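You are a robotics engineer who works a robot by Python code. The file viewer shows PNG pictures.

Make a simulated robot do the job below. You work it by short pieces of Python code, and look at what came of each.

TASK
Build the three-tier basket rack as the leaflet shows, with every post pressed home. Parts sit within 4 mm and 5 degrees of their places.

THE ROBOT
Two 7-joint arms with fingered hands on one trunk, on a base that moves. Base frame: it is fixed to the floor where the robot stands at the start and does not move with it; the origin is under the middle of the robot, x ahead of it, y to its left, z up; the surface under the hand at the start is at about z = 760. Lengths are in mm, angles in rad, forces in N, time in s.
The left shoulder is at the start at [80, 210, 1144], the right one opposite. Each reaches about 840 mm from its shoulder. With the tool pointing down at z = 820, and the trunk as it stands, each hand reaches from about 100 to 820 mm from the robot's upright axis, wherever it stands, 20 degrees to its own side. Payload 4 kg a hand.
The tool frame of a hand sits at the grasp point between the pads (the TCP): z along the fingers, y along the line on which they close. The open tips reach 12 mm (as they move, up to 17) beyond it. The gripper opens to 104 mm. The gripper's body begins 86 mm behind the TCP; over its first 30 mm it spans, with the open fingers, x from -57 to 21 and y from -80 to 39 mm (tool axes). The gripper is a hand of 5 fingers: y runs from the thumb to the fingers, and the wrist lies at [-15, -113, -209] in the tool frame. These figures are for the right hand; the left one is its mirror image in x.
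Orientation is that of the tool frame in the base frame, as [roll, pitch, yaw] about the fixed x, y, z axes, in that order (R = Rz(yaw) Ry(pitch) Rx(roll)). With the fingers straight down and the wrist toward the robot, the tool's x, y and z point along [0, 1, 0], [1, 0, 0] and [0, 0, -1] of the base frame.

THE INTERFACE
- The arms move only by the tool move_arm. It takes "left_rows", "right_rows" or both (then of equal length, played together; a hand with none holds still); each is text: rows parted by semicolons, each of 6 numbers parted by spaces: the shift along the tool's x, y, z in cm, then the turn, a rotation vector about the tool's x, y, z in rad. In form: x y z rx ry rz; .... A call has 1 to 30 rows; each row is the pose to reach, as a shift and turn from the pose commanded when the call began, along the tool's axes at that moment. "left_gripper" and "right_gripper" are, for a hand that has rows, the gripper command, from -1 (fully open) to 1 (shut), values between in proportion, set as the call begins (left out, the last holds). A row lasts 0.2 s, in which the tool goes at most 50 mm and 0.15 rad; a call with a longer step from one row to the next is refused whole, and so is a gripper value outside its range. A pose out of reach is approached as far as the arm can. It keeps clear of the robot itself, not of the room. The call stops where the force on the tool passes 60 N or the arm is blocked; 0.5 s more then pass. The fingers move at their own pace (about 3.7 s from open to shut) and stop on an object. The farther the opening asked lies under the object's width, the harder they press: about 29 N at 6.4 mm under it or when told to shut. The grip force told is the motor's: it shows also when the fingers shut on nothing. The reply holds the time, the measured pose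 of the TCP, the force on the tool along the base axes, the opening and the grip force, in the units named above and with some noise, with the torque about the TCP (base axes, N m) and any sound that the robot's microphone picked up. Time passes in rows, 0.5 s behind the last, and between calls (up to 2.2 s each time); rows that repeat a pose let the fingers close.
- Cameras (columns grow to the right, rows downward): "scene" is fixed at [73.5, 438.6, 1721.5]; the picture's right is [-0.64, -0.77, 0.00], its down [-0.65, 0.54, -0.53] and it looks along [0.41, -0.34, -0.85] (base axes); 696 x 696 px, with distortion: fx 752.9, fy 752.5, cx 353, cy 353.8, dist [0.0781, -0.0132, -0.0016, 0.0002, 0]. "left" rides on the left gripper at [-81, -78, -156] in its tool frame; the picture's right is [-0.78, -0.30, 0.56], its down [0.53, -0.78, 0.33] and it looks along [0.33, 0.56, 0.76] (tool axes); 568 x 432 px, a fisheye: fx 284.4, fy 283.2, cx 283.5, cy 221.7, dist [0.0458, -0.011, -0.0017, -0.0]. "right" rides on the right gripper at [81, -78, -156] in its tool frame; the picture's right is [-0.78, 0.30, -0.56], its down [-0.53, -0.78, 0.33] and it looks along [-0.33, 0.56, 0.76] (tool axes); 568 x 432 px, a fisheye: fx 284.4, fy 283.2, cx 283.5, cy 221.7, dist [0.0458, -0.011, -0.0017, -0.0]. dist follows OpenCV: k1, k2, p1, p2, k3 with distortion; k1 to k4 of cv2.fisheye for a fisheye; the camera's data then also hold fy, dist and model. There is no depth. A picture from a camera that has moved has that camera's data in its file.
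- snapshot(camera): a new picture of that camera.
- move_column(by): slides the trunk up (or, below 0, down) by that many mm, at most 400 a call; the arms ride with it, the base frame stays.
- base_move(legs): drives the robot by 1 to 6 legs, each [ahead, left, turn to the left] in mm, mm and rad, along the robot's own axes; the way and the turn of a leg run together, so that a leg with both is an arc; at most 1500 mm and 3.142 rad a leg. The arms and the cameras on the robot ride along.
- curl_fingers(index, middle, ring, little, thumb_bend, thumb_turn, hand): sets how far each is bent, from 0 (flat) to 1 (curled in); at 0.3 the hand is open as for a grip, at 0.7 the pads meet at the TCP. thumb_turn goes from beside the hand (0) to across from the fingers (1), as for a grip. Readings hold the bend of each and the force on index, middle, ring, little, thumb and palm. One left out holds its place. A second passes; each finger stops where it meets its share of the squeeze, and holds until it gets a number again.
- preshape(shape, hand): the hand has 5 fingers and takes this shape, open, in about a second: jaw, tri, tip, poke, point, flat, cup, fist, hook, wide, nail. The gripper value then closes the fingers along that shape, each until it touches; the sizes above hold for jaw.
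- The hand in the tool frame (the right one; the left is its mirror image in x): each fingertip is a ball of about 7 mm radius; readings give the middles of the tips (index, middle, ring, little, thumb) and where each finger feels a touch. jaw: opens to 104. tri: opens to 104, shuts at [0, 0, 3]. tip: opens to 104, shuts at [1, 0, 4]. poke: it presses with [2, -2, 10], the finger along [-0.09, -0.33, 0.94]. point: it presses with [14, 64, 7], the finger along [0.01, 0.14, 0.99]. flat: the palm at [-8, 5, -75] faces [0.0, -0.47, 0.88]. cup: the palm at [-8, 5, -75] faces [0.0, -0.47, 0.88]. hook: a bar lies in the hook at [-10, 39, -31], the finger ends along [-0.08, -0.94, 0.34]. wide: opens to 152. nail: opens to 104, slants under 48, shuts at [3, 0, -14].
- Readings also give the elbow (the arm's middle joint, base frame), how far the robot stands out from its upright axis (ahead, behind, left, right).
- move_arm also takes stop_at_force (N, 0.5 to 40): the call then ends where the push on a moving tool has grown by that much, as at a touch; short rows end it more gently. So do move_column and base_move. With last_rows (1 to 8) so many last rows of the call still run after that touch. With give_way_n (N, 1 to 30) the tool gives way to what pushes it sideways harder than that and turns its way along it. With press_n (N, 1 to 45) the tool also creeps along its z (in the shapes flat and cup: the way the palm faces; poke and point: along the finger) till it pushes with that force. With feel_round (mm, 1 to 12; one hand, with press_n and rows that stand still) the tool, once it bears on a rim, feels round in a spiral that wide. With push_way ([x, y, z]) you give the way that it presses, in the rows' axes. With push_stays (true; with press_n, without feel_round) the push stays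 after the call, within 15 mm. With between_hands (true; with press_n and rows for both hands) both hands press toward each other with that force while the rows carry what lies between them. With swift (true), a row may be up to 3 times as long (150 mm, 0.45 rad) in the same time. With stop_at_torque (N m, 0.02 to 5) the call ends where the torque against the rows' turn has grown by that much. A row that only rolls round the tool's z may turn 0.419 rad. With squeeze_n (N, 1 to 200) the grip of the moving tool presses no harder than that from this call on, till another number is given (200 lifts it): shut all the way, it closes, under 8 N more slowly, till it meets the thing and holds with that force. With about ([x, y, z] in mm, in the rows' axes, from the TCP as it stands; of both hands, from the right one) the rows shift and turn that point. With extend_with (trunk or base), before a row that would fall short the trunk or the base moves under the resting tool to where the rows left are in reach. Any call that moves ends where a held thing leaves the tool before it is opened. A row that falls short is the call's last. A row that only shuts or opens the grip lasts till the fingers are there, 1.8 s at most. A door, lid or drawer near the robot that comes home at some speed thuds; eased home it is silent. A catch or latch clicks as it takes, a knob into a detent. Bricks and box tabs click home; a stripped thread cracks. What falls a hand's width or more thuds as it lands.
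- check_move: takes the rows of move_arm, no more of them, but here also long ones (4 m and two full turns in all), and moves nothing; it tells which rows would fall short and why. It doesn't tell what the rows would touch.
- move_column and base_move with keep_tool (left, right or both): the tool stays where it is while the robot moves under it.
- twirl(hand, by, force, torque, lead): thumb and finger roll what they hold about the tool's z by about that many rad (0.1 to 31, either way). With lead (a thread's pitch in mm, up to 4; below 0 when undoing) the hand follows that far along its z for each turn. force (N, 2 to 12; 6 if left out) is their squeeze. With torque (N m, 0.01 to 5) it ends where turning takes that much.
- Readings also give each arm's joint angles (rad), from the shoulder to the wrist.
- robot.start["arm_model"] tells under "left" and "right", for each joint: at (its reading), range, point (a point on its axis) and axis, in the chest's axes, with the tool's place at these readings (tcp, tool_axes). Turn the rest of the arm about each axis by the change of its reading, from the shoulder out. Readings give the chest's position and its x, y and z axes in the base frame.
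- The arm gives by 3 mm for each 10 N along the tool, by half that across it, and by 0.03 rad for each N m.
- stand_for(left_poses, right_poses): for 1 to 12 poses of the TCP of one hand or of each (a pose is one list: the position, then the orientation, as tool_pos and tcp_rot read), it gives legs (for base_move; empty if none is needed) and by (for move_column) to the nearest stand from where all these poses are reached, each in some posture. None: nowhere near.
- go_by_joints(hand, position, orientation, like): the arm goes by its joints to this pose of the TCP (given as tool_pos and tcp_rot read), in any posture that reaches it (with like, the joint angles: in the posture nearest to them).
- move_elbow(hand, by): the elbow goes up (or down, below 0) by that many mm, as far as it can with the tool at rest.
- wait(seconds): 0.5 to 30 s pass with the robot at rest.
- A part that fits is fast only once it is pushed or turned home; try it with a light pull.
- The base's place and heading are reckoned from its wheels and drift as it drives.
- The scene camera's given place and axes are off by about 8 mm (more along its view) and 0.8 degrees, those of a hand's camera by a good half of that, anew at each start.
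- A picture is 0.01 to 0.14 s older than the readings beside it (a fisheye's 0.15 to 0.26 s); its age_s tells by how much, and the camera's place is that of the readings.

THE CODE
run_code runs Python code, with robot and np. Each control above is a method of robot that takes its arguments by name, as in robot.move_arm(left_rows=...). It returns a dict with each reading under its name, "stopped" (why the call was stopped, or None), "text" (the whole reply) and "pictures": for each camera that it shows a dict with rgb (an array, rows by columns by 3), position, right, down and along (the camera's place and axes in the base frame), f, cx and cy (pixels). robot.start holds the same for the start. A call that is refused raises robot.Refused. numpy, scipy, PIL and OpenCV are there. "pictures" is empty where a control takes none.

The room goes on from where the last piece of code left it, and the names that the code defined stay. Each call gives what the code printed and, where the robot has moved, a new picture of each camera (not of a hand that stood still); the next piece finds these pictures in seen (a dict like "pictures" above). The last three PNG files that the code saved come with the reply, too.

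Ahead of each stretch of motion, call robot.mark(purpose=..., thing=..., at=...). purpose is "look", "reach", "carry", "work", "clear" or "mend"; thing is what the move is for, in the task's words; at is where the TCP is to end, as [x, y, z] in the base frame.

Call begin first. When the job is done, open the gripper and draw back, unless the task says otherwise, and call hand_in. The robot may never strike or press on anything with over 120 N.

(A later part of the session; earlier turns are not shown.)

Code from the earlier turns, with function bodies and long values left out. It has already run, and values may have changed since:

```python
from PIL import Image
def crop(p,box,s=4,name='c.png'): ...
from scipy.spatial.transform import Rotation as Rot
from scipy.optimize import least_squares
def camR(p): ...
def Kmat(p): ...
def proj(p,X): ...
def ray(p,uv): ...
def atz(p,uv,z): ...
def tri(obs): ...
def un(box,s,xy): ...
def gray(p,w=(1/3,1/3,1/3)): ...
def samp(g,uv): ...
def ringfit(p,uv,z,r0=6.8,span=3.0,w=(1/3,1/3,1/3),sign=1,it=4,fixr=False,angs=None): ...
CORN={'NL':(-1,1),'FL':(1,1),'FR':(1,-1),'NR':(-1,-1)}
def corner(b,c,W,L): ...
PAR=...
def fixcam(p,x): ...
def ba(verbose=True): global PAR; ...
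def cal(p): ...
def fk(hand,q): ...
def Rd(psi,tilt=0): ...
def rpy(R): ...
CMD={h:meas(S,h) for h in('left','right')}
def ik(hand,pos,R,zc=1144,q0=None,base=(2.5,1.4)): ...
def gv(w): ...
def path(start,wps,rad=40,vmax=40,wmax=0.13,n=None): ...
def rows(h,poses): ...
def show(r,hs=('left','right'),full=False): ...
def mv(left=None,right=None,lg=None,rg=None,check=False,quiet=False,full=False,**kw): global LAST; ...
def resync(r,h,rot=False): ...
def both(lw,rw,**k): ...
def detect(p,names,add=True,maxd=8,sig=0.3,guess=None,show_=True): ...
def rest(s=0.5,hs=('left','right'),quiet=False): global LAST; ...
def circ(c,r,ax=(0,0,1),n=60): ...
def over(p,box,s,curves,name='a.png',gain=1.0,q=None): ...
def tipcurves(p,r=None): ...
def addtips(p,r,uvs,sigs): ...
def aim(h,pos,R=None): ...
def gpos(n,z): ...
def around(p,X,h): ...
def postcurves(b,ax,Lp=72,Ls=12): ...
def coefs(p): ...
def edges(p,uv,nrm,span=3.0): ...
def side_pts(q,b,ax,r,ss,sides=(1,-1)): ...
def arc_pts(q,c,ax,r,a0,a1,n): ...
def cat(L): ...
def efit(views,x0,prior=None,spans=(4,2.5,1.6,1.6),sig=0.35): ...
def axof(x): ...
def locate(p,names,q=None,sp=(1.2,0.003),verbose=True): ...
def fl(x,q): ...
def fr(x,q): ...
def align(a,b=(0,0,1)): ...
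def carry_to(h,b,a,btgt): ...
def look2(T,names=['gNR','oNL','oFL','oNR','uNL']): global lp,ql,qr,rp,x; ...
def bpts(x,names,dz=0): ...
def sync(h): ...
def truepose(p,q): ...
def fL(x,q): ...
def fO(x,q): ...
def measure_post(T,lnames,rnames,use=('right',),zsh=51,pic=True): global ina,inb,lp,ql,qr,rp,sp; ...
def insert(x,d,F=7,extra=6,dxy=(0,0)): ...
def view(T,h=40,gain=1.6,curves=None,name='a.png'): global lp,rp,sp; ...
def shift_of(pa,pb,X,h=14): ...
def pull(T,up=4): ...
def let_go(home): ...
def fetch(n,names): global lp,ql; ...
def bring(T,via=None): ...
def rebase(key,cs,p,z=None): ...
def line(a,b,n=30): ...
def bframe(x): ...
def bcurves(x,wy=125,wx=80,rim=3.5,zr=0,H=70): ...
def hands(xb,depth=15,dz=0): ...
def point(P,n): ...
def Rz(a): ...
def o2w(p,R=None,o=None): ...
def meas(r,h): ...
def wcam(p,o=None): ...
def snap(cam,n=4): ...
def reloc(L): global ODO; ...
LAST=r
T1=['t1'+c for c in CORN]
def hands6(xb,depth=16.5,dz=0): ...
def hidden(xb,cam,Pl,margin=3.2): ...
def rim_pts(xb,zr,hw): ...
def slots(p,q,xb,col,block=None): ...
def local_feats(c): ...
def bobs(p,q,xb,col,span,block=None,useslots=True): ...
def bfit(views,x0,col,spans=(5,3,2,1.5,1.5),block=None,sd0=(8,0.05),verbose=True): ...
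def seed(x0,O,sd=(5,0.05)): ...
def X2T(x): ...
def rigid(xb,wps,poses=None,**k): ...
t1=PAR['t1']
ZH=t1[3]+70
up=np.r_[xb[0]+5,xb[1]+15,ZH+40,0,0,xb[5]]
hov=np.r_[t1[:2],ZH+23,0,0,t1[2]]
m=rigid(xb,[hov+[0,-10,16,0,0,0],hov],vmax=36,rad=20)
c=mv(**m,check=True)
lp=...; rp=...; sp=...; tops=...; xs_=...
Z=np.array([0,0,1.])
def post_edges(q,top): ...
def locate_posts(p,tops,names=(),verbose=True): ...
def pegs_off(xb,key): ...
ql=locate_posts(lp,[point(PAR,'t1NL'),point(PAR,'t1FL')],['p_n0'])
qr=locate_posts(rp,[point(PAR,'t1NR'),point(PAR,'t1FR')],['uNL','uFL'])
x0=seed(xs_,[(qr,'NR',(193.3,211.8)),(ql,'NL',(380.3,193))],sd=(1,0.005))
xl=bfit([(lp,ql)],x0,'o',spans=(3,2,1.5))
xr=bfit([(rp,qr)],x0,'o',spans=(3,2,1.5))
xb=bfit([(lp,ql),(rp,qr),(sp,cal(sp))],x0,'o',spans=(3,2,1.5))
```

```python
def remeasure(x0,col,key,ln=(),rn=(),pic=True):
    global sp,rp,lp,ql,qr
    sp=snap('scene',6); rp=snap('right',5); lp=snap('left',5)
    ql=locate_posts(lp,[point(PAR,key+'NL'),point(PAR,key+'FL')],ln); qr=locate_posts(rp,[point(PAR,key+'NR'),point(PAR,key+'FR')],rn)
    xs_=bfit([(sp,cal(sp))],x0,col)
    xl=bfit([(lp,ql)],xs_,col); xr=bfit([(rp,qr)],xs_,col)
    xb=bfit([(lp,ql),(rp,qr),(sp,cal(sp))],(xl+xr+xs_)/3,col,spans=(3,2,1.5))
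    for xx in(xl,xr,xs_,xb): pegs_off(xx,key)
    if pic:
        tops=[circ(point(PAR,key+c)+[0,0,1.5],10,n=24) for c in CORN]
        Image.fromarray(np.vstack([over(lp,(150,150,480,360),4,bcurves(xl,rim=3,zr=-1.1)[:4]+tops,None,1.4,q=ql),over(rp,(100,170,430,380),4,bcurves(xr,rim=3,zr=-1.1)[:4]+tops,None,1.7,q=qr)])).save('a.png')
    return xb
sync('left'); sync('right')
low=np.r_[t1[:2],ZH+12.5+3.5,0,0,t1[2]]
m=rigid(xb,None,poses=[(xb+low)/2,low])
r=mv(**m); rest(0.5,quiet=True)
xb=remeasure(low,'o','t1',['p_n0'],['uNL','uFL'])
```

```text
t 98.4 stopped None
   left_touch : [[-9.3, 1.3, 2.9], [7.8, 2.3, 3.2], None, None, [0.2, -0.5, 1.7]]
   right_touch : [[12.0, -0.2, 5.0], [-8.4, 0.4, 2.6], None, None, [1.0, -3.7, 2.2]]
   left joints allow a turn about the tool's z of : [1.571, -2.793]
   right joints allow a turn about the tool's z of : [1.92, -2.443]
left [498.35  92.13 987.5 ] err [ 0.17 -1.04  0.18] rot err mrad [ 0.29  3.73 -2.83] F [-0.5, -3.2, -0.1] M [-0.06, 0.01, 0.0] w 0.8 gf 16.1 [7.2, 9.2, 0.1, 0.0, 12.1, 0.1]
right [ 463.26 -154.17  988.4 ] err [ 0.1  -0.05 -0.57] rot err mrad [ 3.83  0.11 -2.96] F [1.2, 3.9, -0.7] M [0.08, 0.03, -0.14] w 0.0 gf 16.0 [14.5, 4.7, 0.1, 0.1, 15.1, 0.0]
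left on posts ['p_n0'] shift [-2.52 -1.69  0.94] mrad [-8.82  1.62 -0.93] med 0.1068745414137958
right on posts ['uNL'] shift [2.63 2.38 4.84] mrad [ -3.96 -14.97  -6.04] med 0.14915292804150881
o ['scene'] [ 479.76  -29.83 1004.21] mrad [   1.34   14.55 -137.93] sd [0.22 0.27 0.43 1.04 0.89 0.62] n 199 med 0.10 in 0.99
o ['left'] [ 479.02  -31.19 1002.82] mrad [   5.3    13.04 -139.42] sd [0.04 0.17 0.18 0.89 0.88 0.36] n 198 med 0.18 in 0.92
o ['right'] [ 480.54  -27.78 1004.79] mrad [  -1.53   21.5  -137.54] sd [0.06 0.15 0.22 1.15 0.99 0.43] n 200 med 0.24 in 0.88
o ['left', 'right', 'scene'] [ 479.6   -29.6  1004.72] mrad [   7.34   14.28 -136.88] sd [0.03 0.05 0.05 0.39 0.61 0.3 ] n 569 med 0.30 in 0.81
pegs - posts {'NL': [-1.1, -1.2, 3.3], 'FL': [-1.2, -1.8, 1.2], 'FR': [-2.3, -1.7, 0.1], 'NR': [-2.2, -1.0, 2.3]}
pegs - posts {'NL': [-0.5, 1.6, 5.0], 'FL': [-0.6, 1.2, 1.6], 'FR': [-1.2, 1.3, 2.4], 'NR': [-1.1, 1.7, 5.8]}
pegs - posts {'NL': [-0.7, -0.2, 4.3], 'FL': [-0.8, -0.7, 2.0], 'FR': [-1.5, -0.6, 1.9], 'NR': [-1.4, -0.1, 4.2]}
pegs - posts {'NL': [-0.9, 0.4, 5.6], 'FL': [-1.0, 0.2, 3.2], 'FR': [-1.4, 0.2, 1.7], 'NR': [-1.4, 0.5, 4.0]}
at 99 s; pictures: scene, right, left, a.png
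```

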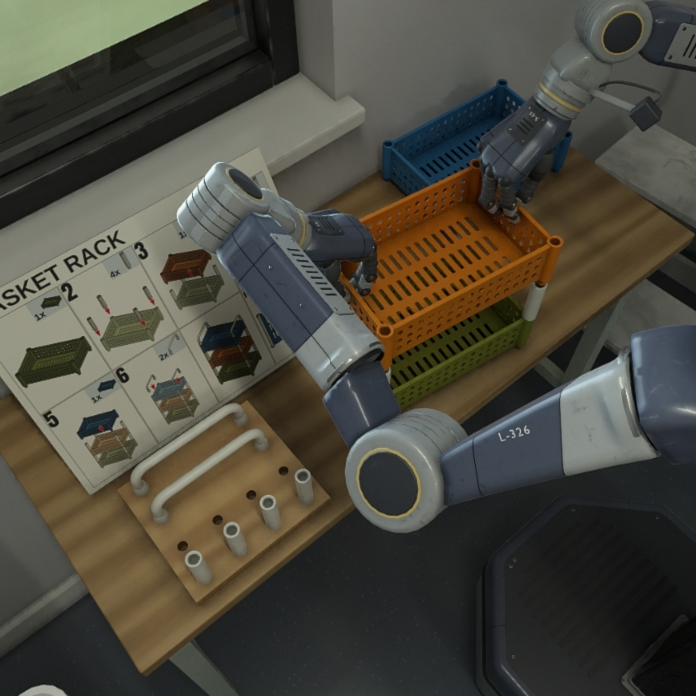

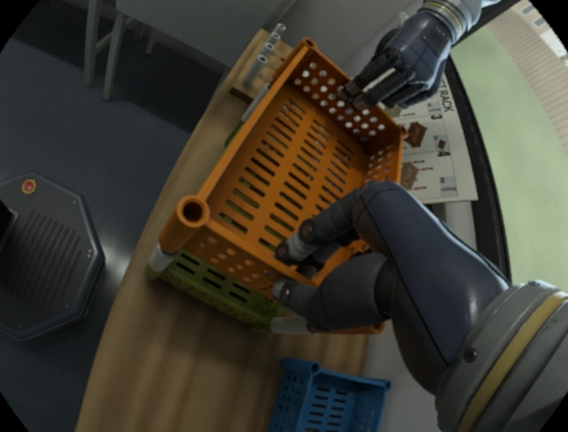

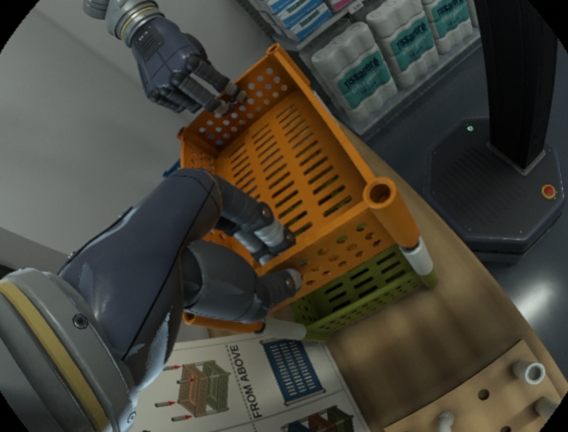

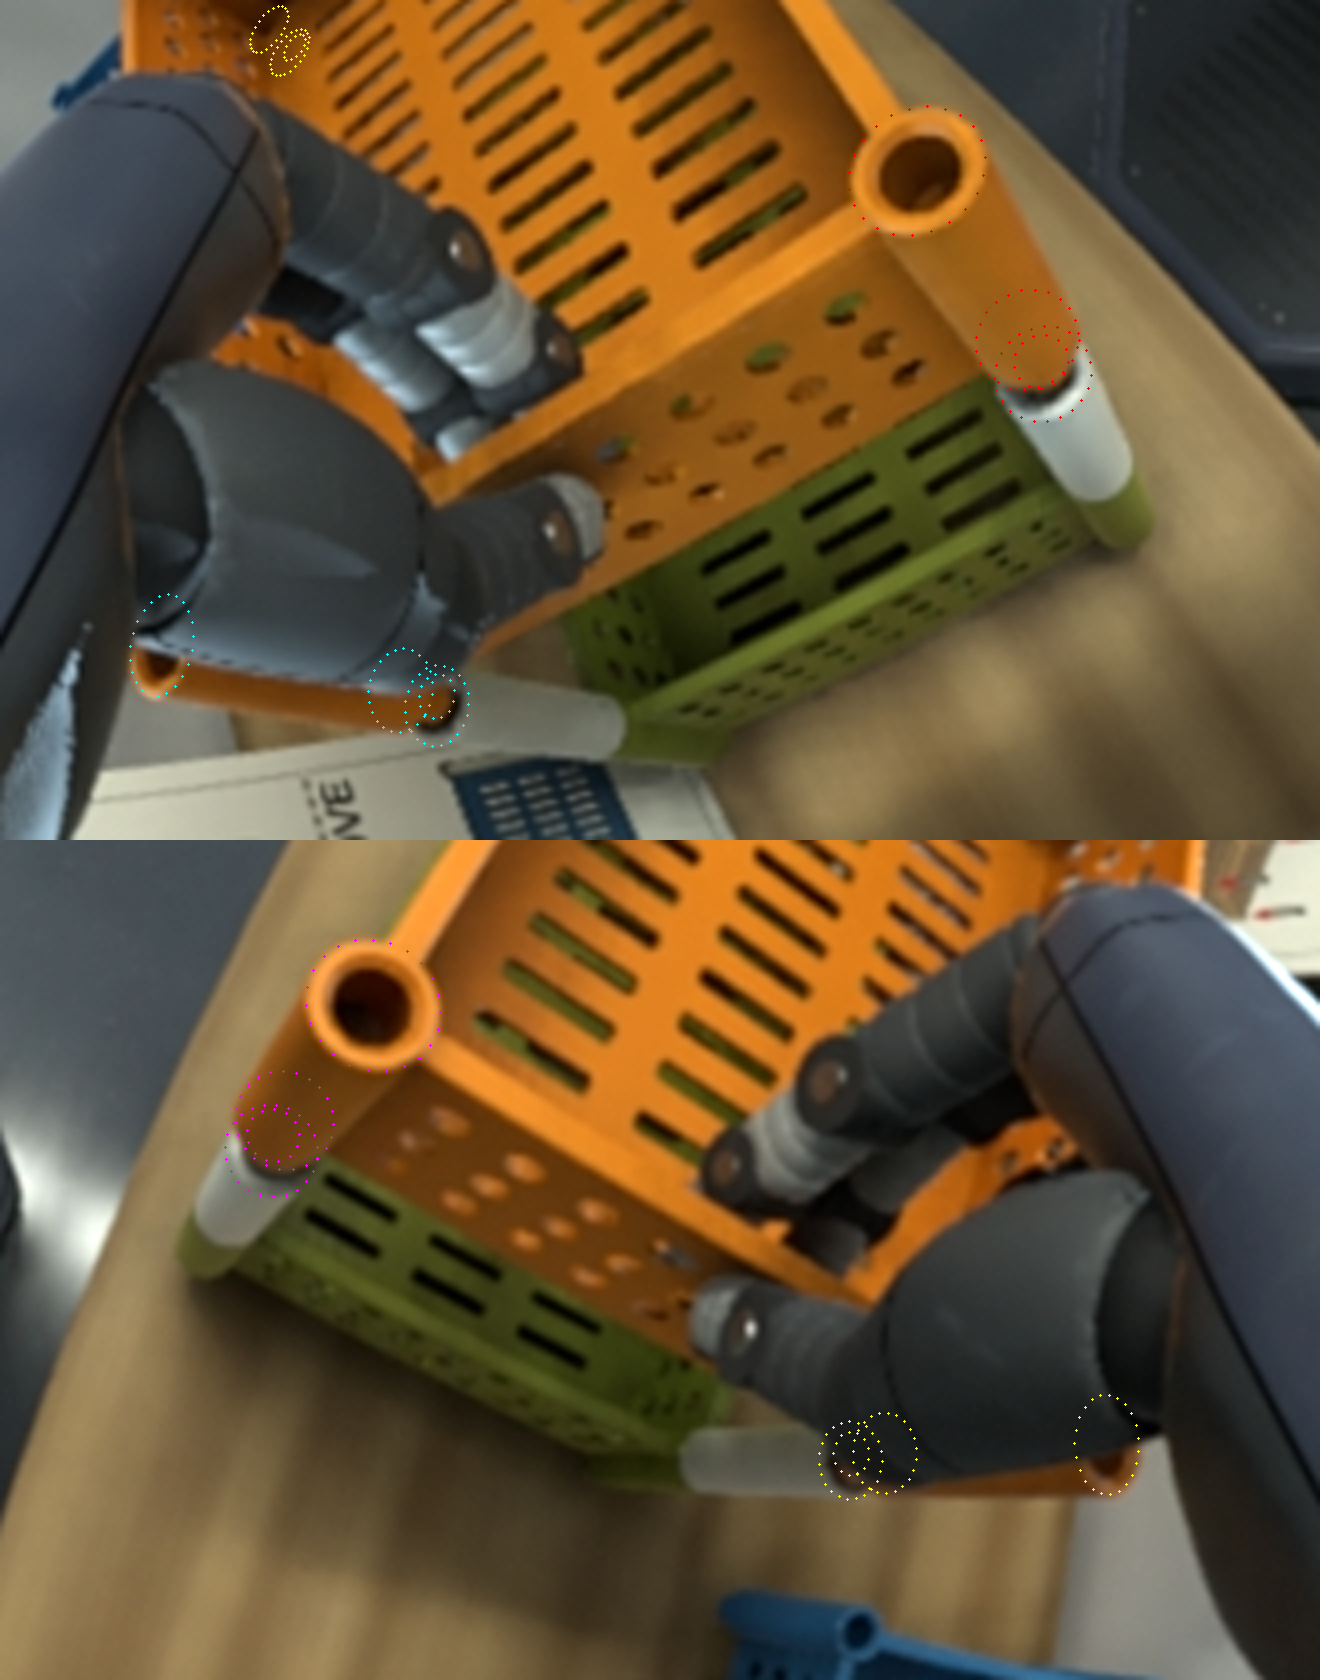

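```python
sync('left'); sync('right'); z0=(CMD['left'][0][2],CMD['right'][0][2]); zb0=xb[2]
xb[3]=0.003
ps=[np.r_[t1[:2],z,0,0.003,t1[2]] for z in np.arange(xb[2]-2,ZH-10,-3)]
robot.mark(purpose='work',thing='orange basket',at=hands(np.r_[t1[:2],ZH,t1[2]])[0][0].tolist())
r=mv(**rigid(xb,None,poses=ps),stop_at_force=9)
print('went down',z0[0]-r['left_tool_pos'][2],z0[1]-r['right_tool_pos'][2],'of',zb0-ZH)
def both_view():
    global sp,rp,lp
    sp=snap('scene',6); rp=snap('right',5); lp=snap('left',5)
    Image.fromarray(np.vstack([over(lp,(150,150,480,360),4,[],None,1.4),over(rp,(100,170,430,380),4,[],None,1.7)])).save('a.png')
both_view(); xs_=bfit([(sp,cal(sp))],np.r_[t1[:2],zb0-(z0[0]-r['left_tool_pos'][2]),0,0,t1[2]],'o'); pegs_off(xs_,'t1')
over(sp,(330,140,580,420),5,[],'b.png',1.4)
```

```text
t 101.2 stopped stopped in row 9 (right hand): the force on the tool changed by as much as was asked; the commanded pose now lies on the row's line, as far along as the tool got
   left_touch : [[-9.1, 1.8, 3.6], [8.0, 1.5, 4.0], None, None, [0.3, -0.6, 3.3]]
   right_touch : [[9.8, 0.0, 4.8], [-8.0, 0.0, 2.5], None, None, [1.0, -2.8, 2.0]]
   left joints allow a turn about the tool's z of : [1.571, -2.967]
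   right joints allow a turn about the tool's z of : [3.316, -2.443]
   stopped in row 9 (right hand) : the force on the tool changed by as much as was asked; the commanded pose now lies on the row's line, as far along as the tool got
left [498.44  91.13 969.3 ] err [ 0.04 -1.41  8.25] rot err mrad [ 2.9  -1.97 -0.81] F [-1.1, 0.7, 1.9] M [-0.01, -0.01, -0.02] w 0.0 gf 15.2 [6.3, 8.1, 0.0, 0.1, 14.3, 0.0]
right [ 464.26 -154.08  972.9 ] err [ 0.31 -0.26 10.31] rot err mrad [-0.31 -2.51 -5.78] F [1.7, 0.0, -0.1] M [0.02, -0.05, -0.11] w 0.0 gf 16.0 [11.9, 3.5, 0.0, 0.0, 15.3, 0.0]
went down 18.0 15.399999999999977 of 16.120676634358915
o ['scene'] [479.77 -30.46 988.16] mrad [  -0.94   -1.24 -136.78] sd [0.24 0.28 0.47 1.14 0.95 0.63] n 197 med 0.10 in 0.98
pegs - posts {'NL': [0.4, -1.2, -13.2], 'FL': [0.4, -1.4, -12.9], 'FR': [-0.1, -1.4, -12.7], 'NR': [-0.0, -1.1, -12.9]}
at 101 s; pictures: scene, right, left, a.png, b.png
```

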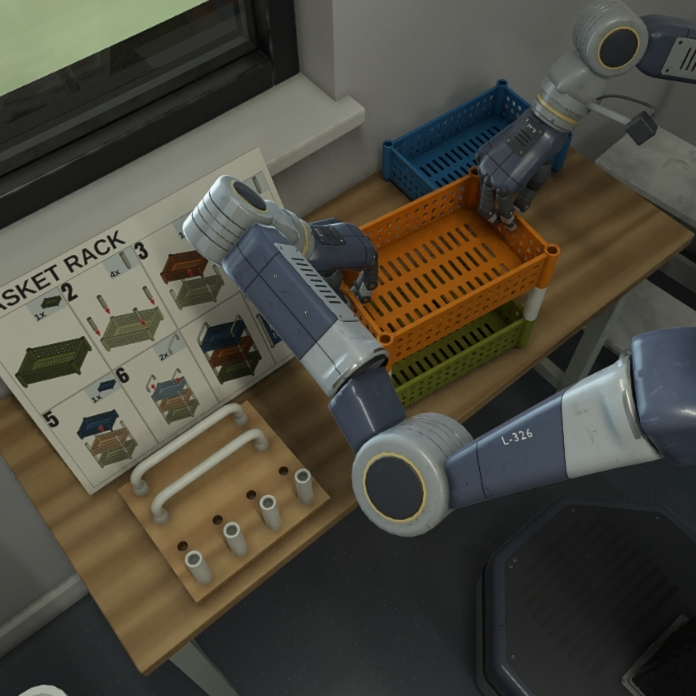

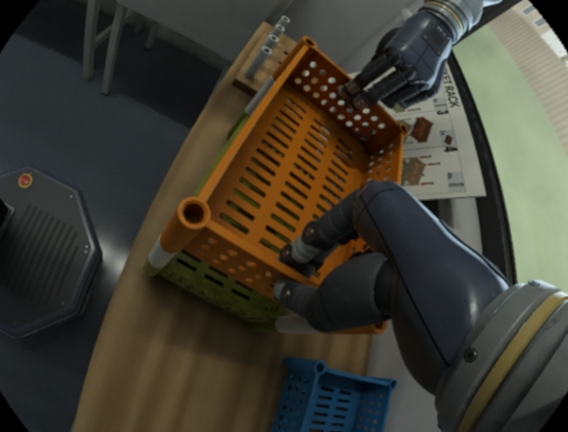

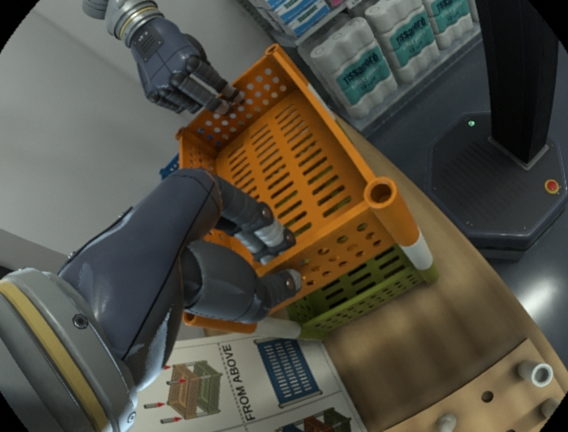

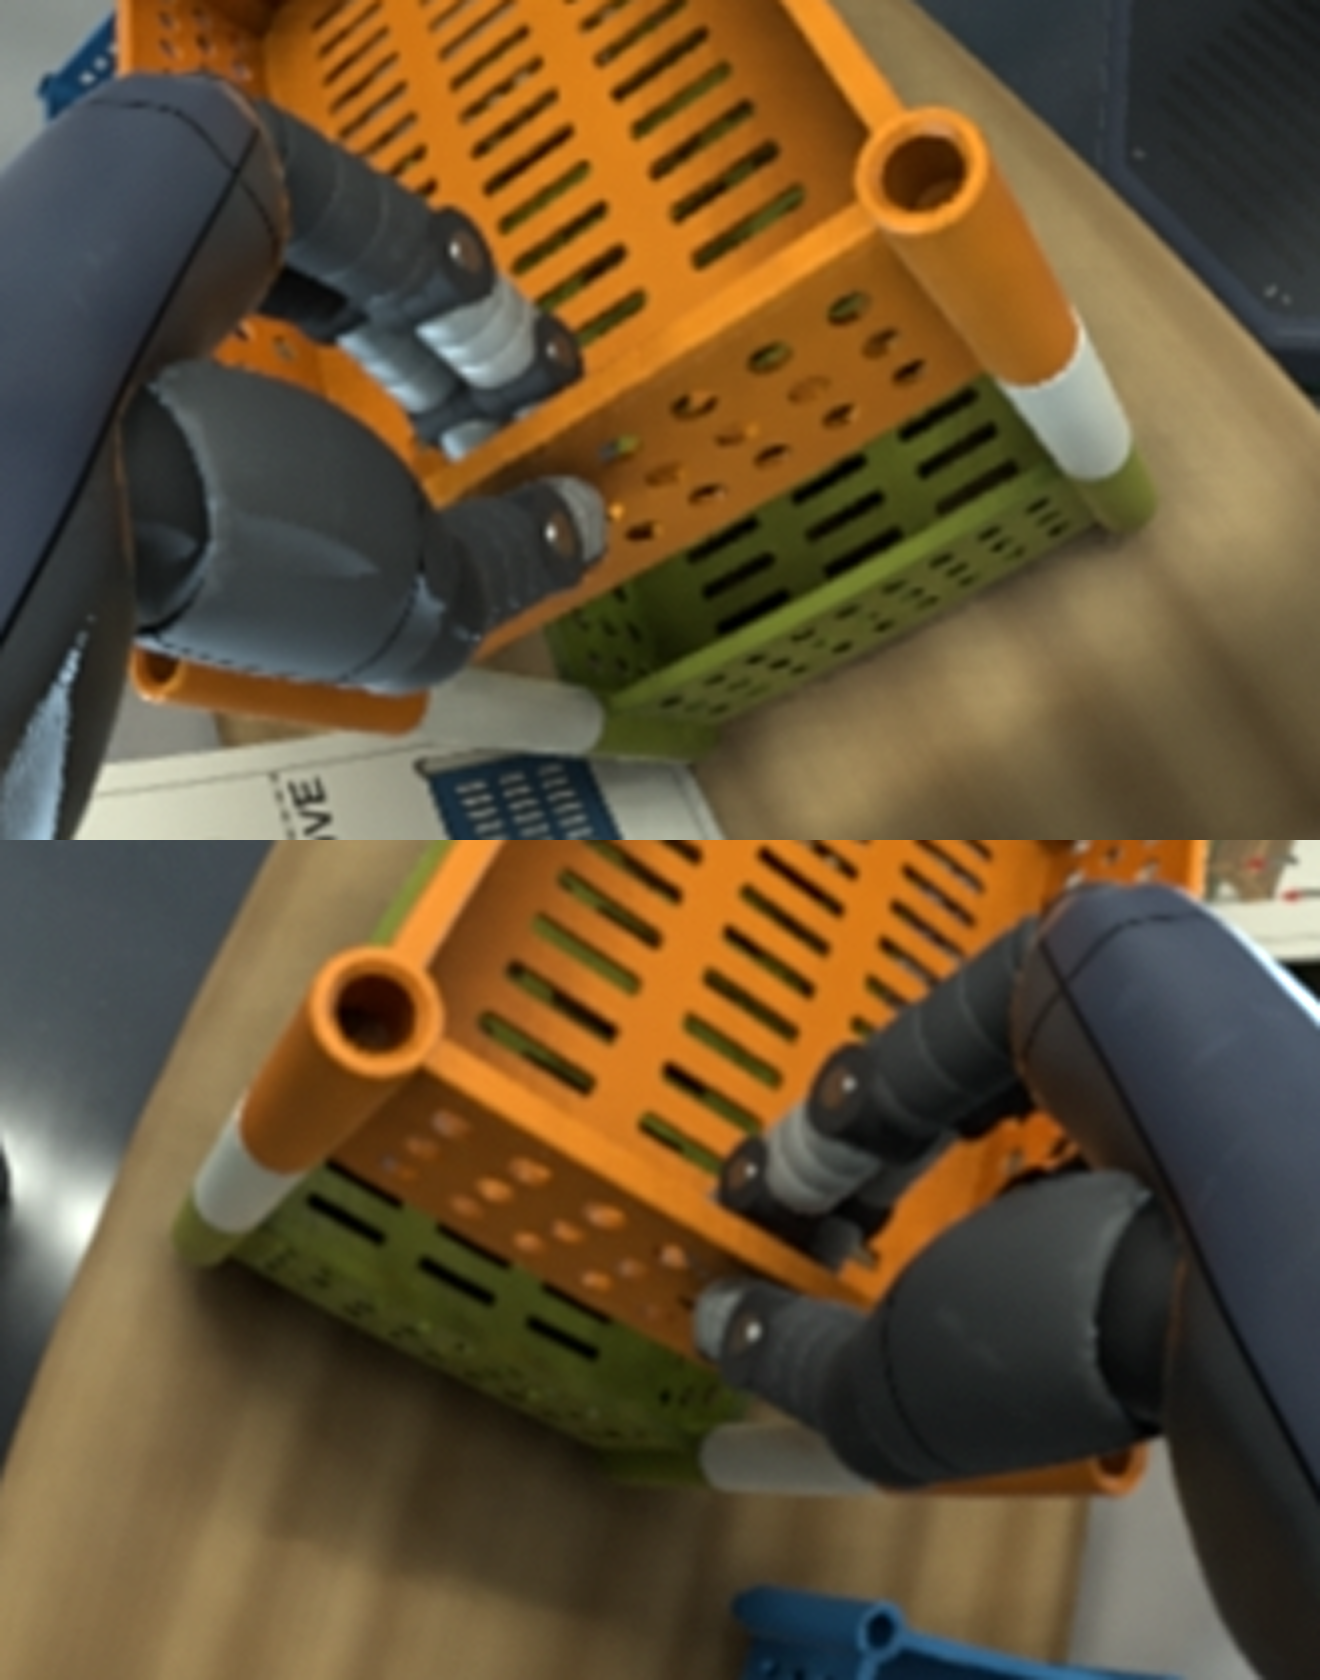

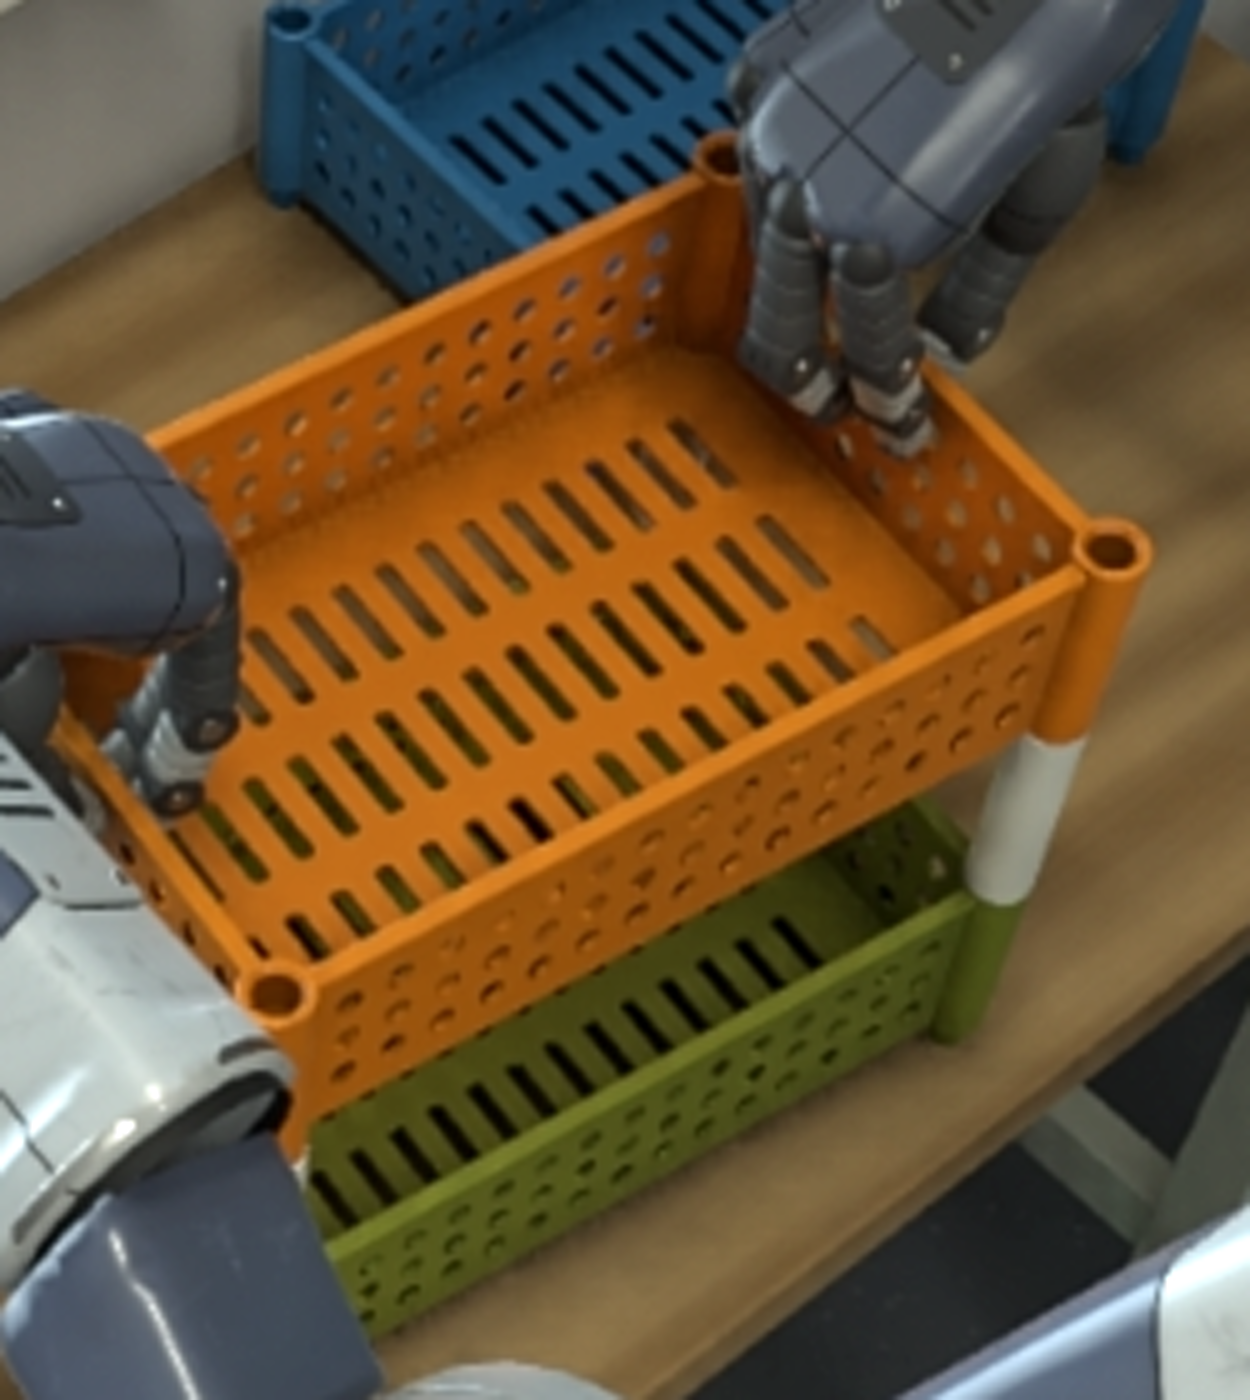

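```python
H0={h:CMD[h] for h in CMD}
def vert(zs): return {h:[(H0[h][0]+[0,0,z],H0[h][1]) for z in zs] for h in H0}
r=mv(**vert(-np.arange(2.5,28,2.5)),stop_at_force=22,squeeze_n=26,full=True)
both_view()
```

```text
t 103.1 stopped stopped in row 6 (left hand): the force on the tool changed by as much as was asked; the commanded pose now lies on the row's line, as far along as the tool got
   left_touch : [[-7.6, 1.0, 2.6], [8.0, 1.8, 2.2], None, None, [0.6, -1.1, 1.8]]
   right_touch : [[8.8, 0.4, 5.9], [-7.5, 0.1, 2.7], None, None, [1.4, -2.5, 2.0]]
   left joints allow a turn about the tool's z of : [1.571, -2.967]
   right joints allow a turn about the tool's z of : [3.316, -2.443]
   stopped in row 6 (left hand) : the force on the tool changed by as much as was asked; the commanded pose now lies on the row's line, as far along as the tool got
left [500.35  91.71 969.7 ] err [ 1.75  0.7  28.47] rot err mrad [ 1.21 -6.78  0.21] F [0.9, -1.0, 5.6] M [-0.06, -0.01, -0.02] w 0.0 gf 25.8 [12.0, 14.1, 0.0, 0.1, 25.8, 0.1]
   tips [[-8.4, 5.7, 2.3], [8.0, 5.9, 3.6], [24.2, -3.6, -65.7], [36.2, -4.5, -71.0], [-0.4, -5.9, 2.9]] bend [0.71, 0.7, 1.0, 1.0, 0.7, 1.0] q [0.764, 0.93, -0.869, 1.086, 1.388, -1.805, -1.562] elbow [236.4, 230.5, 1104.2] chest [1.6, -154.1, 1294.0]
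right [ 464.96 -154.18  972.1 ] err [ 0.7  -0.11 26.7 ] rot err mrad [ 1.92 -7.9  -2.8 ] F [0.7, -0.2, 4.2] M [0.05, 0.01, -0.09] w 0.0 gf 26.2 [15.2, 10.5, 0.0, 0.0, 25.1, 0.0]
   tips [[8.9, 4.7, 5.4], [-7.3, 3.5, 2.5], [-24.4, -4.5, -64.9], [-36.6, -6.0, -71.4], [1.8, -7.9, 2.8]] bend [0.69, 0.71, 1.0, 1.0, 0.69, 1.0] q [0.452, 0.944, -1.251, 1.496, 1.225, -1.276, -0.574] elbow [287.3, -485.8, 1112.2] chest [1.6, -154.1, 1294.0]
at 103 s; pictures: scene, a.png
```

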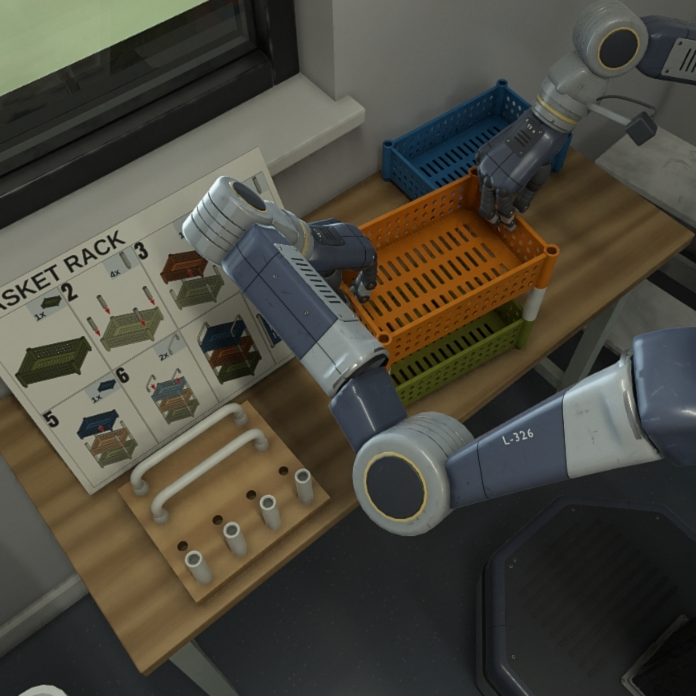

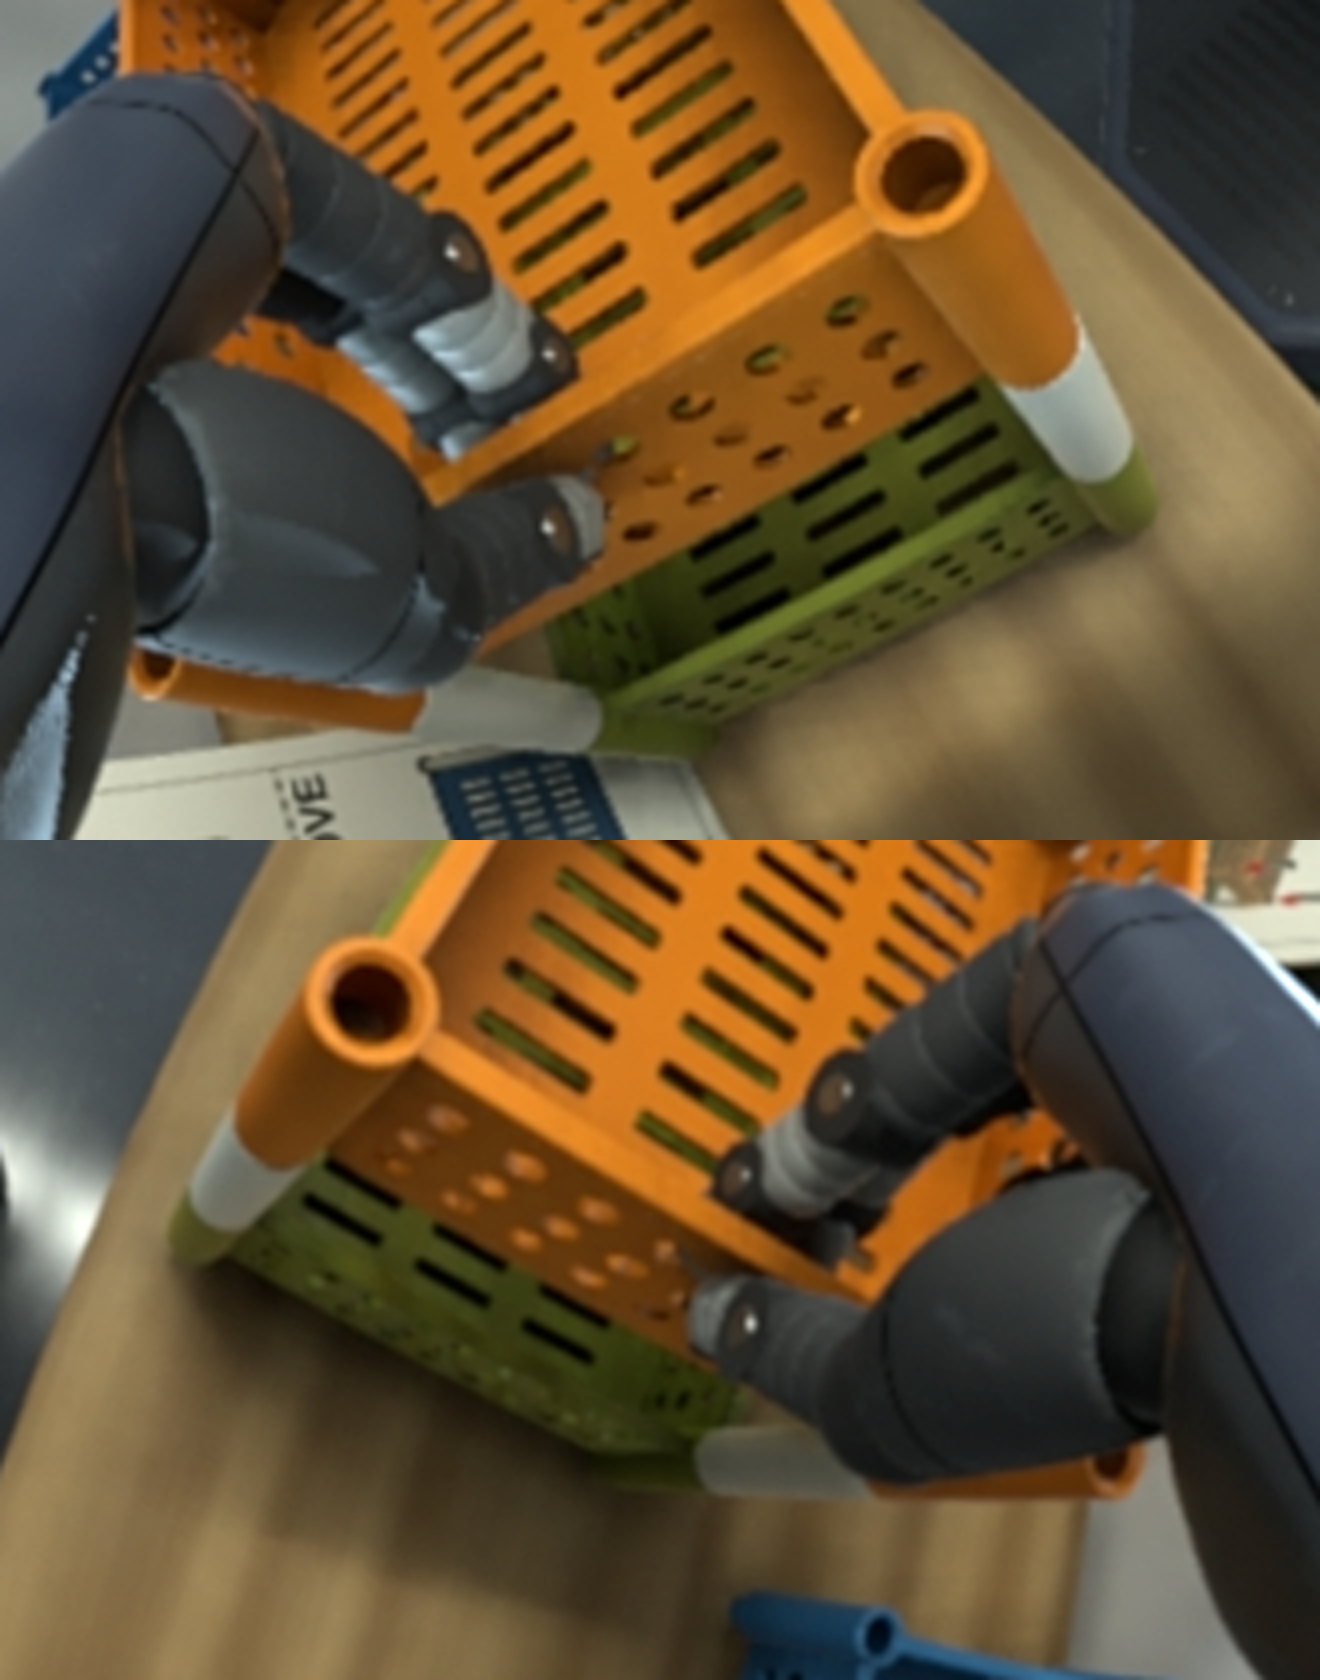

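```python
def pull2(up,Xs):
    global H0
    sa=snap('scene',6); z0={h:meas(LAST,h)[0][2] for h in CMD}; H0={h:CMD[h] for h in CMD}
    r=mv(**vert([up/2]+[up]*6),quiet=True)
    print('rose',{h:round(meas(r,h)[0][2]-z0[h],1) for h in CMD},r['left_mean force'],r['right_mean force'],r.get('heard'))
    both_view()
    for nm,X in Xs.items(): print(nm,shift_of(sa,sp,X,12))
    Image.fromarray(np.hstack([over(p,(430,150,610,390),5,[],None,1.5) for p in(sa,sp)])).save('b.png')
FB=bframe(np.r_[t1[:2],0,0,0,t1[2]])
robot.mark(purpose='work',thing='orange basket',at=(CMD['left'][0]+[0,0,8]).tolist())
pull2(8,{'green':FB([-80,-30,810]),'orange':FB([-80,-30,955])})
```

```text
rose {'left': np.float64(6.4), 'right': np.float64(6.9)} [-0.11, -2.76, -1.04] [0.53, 2.68, -0.97] None
green (array([0.79, 0.89]), -1.8, 0.96)
orange (array([ 1.6 , -1.61]), 4.1, 0.97)
at 105 s; pictures: scene, right, left, a.png, b.png
```

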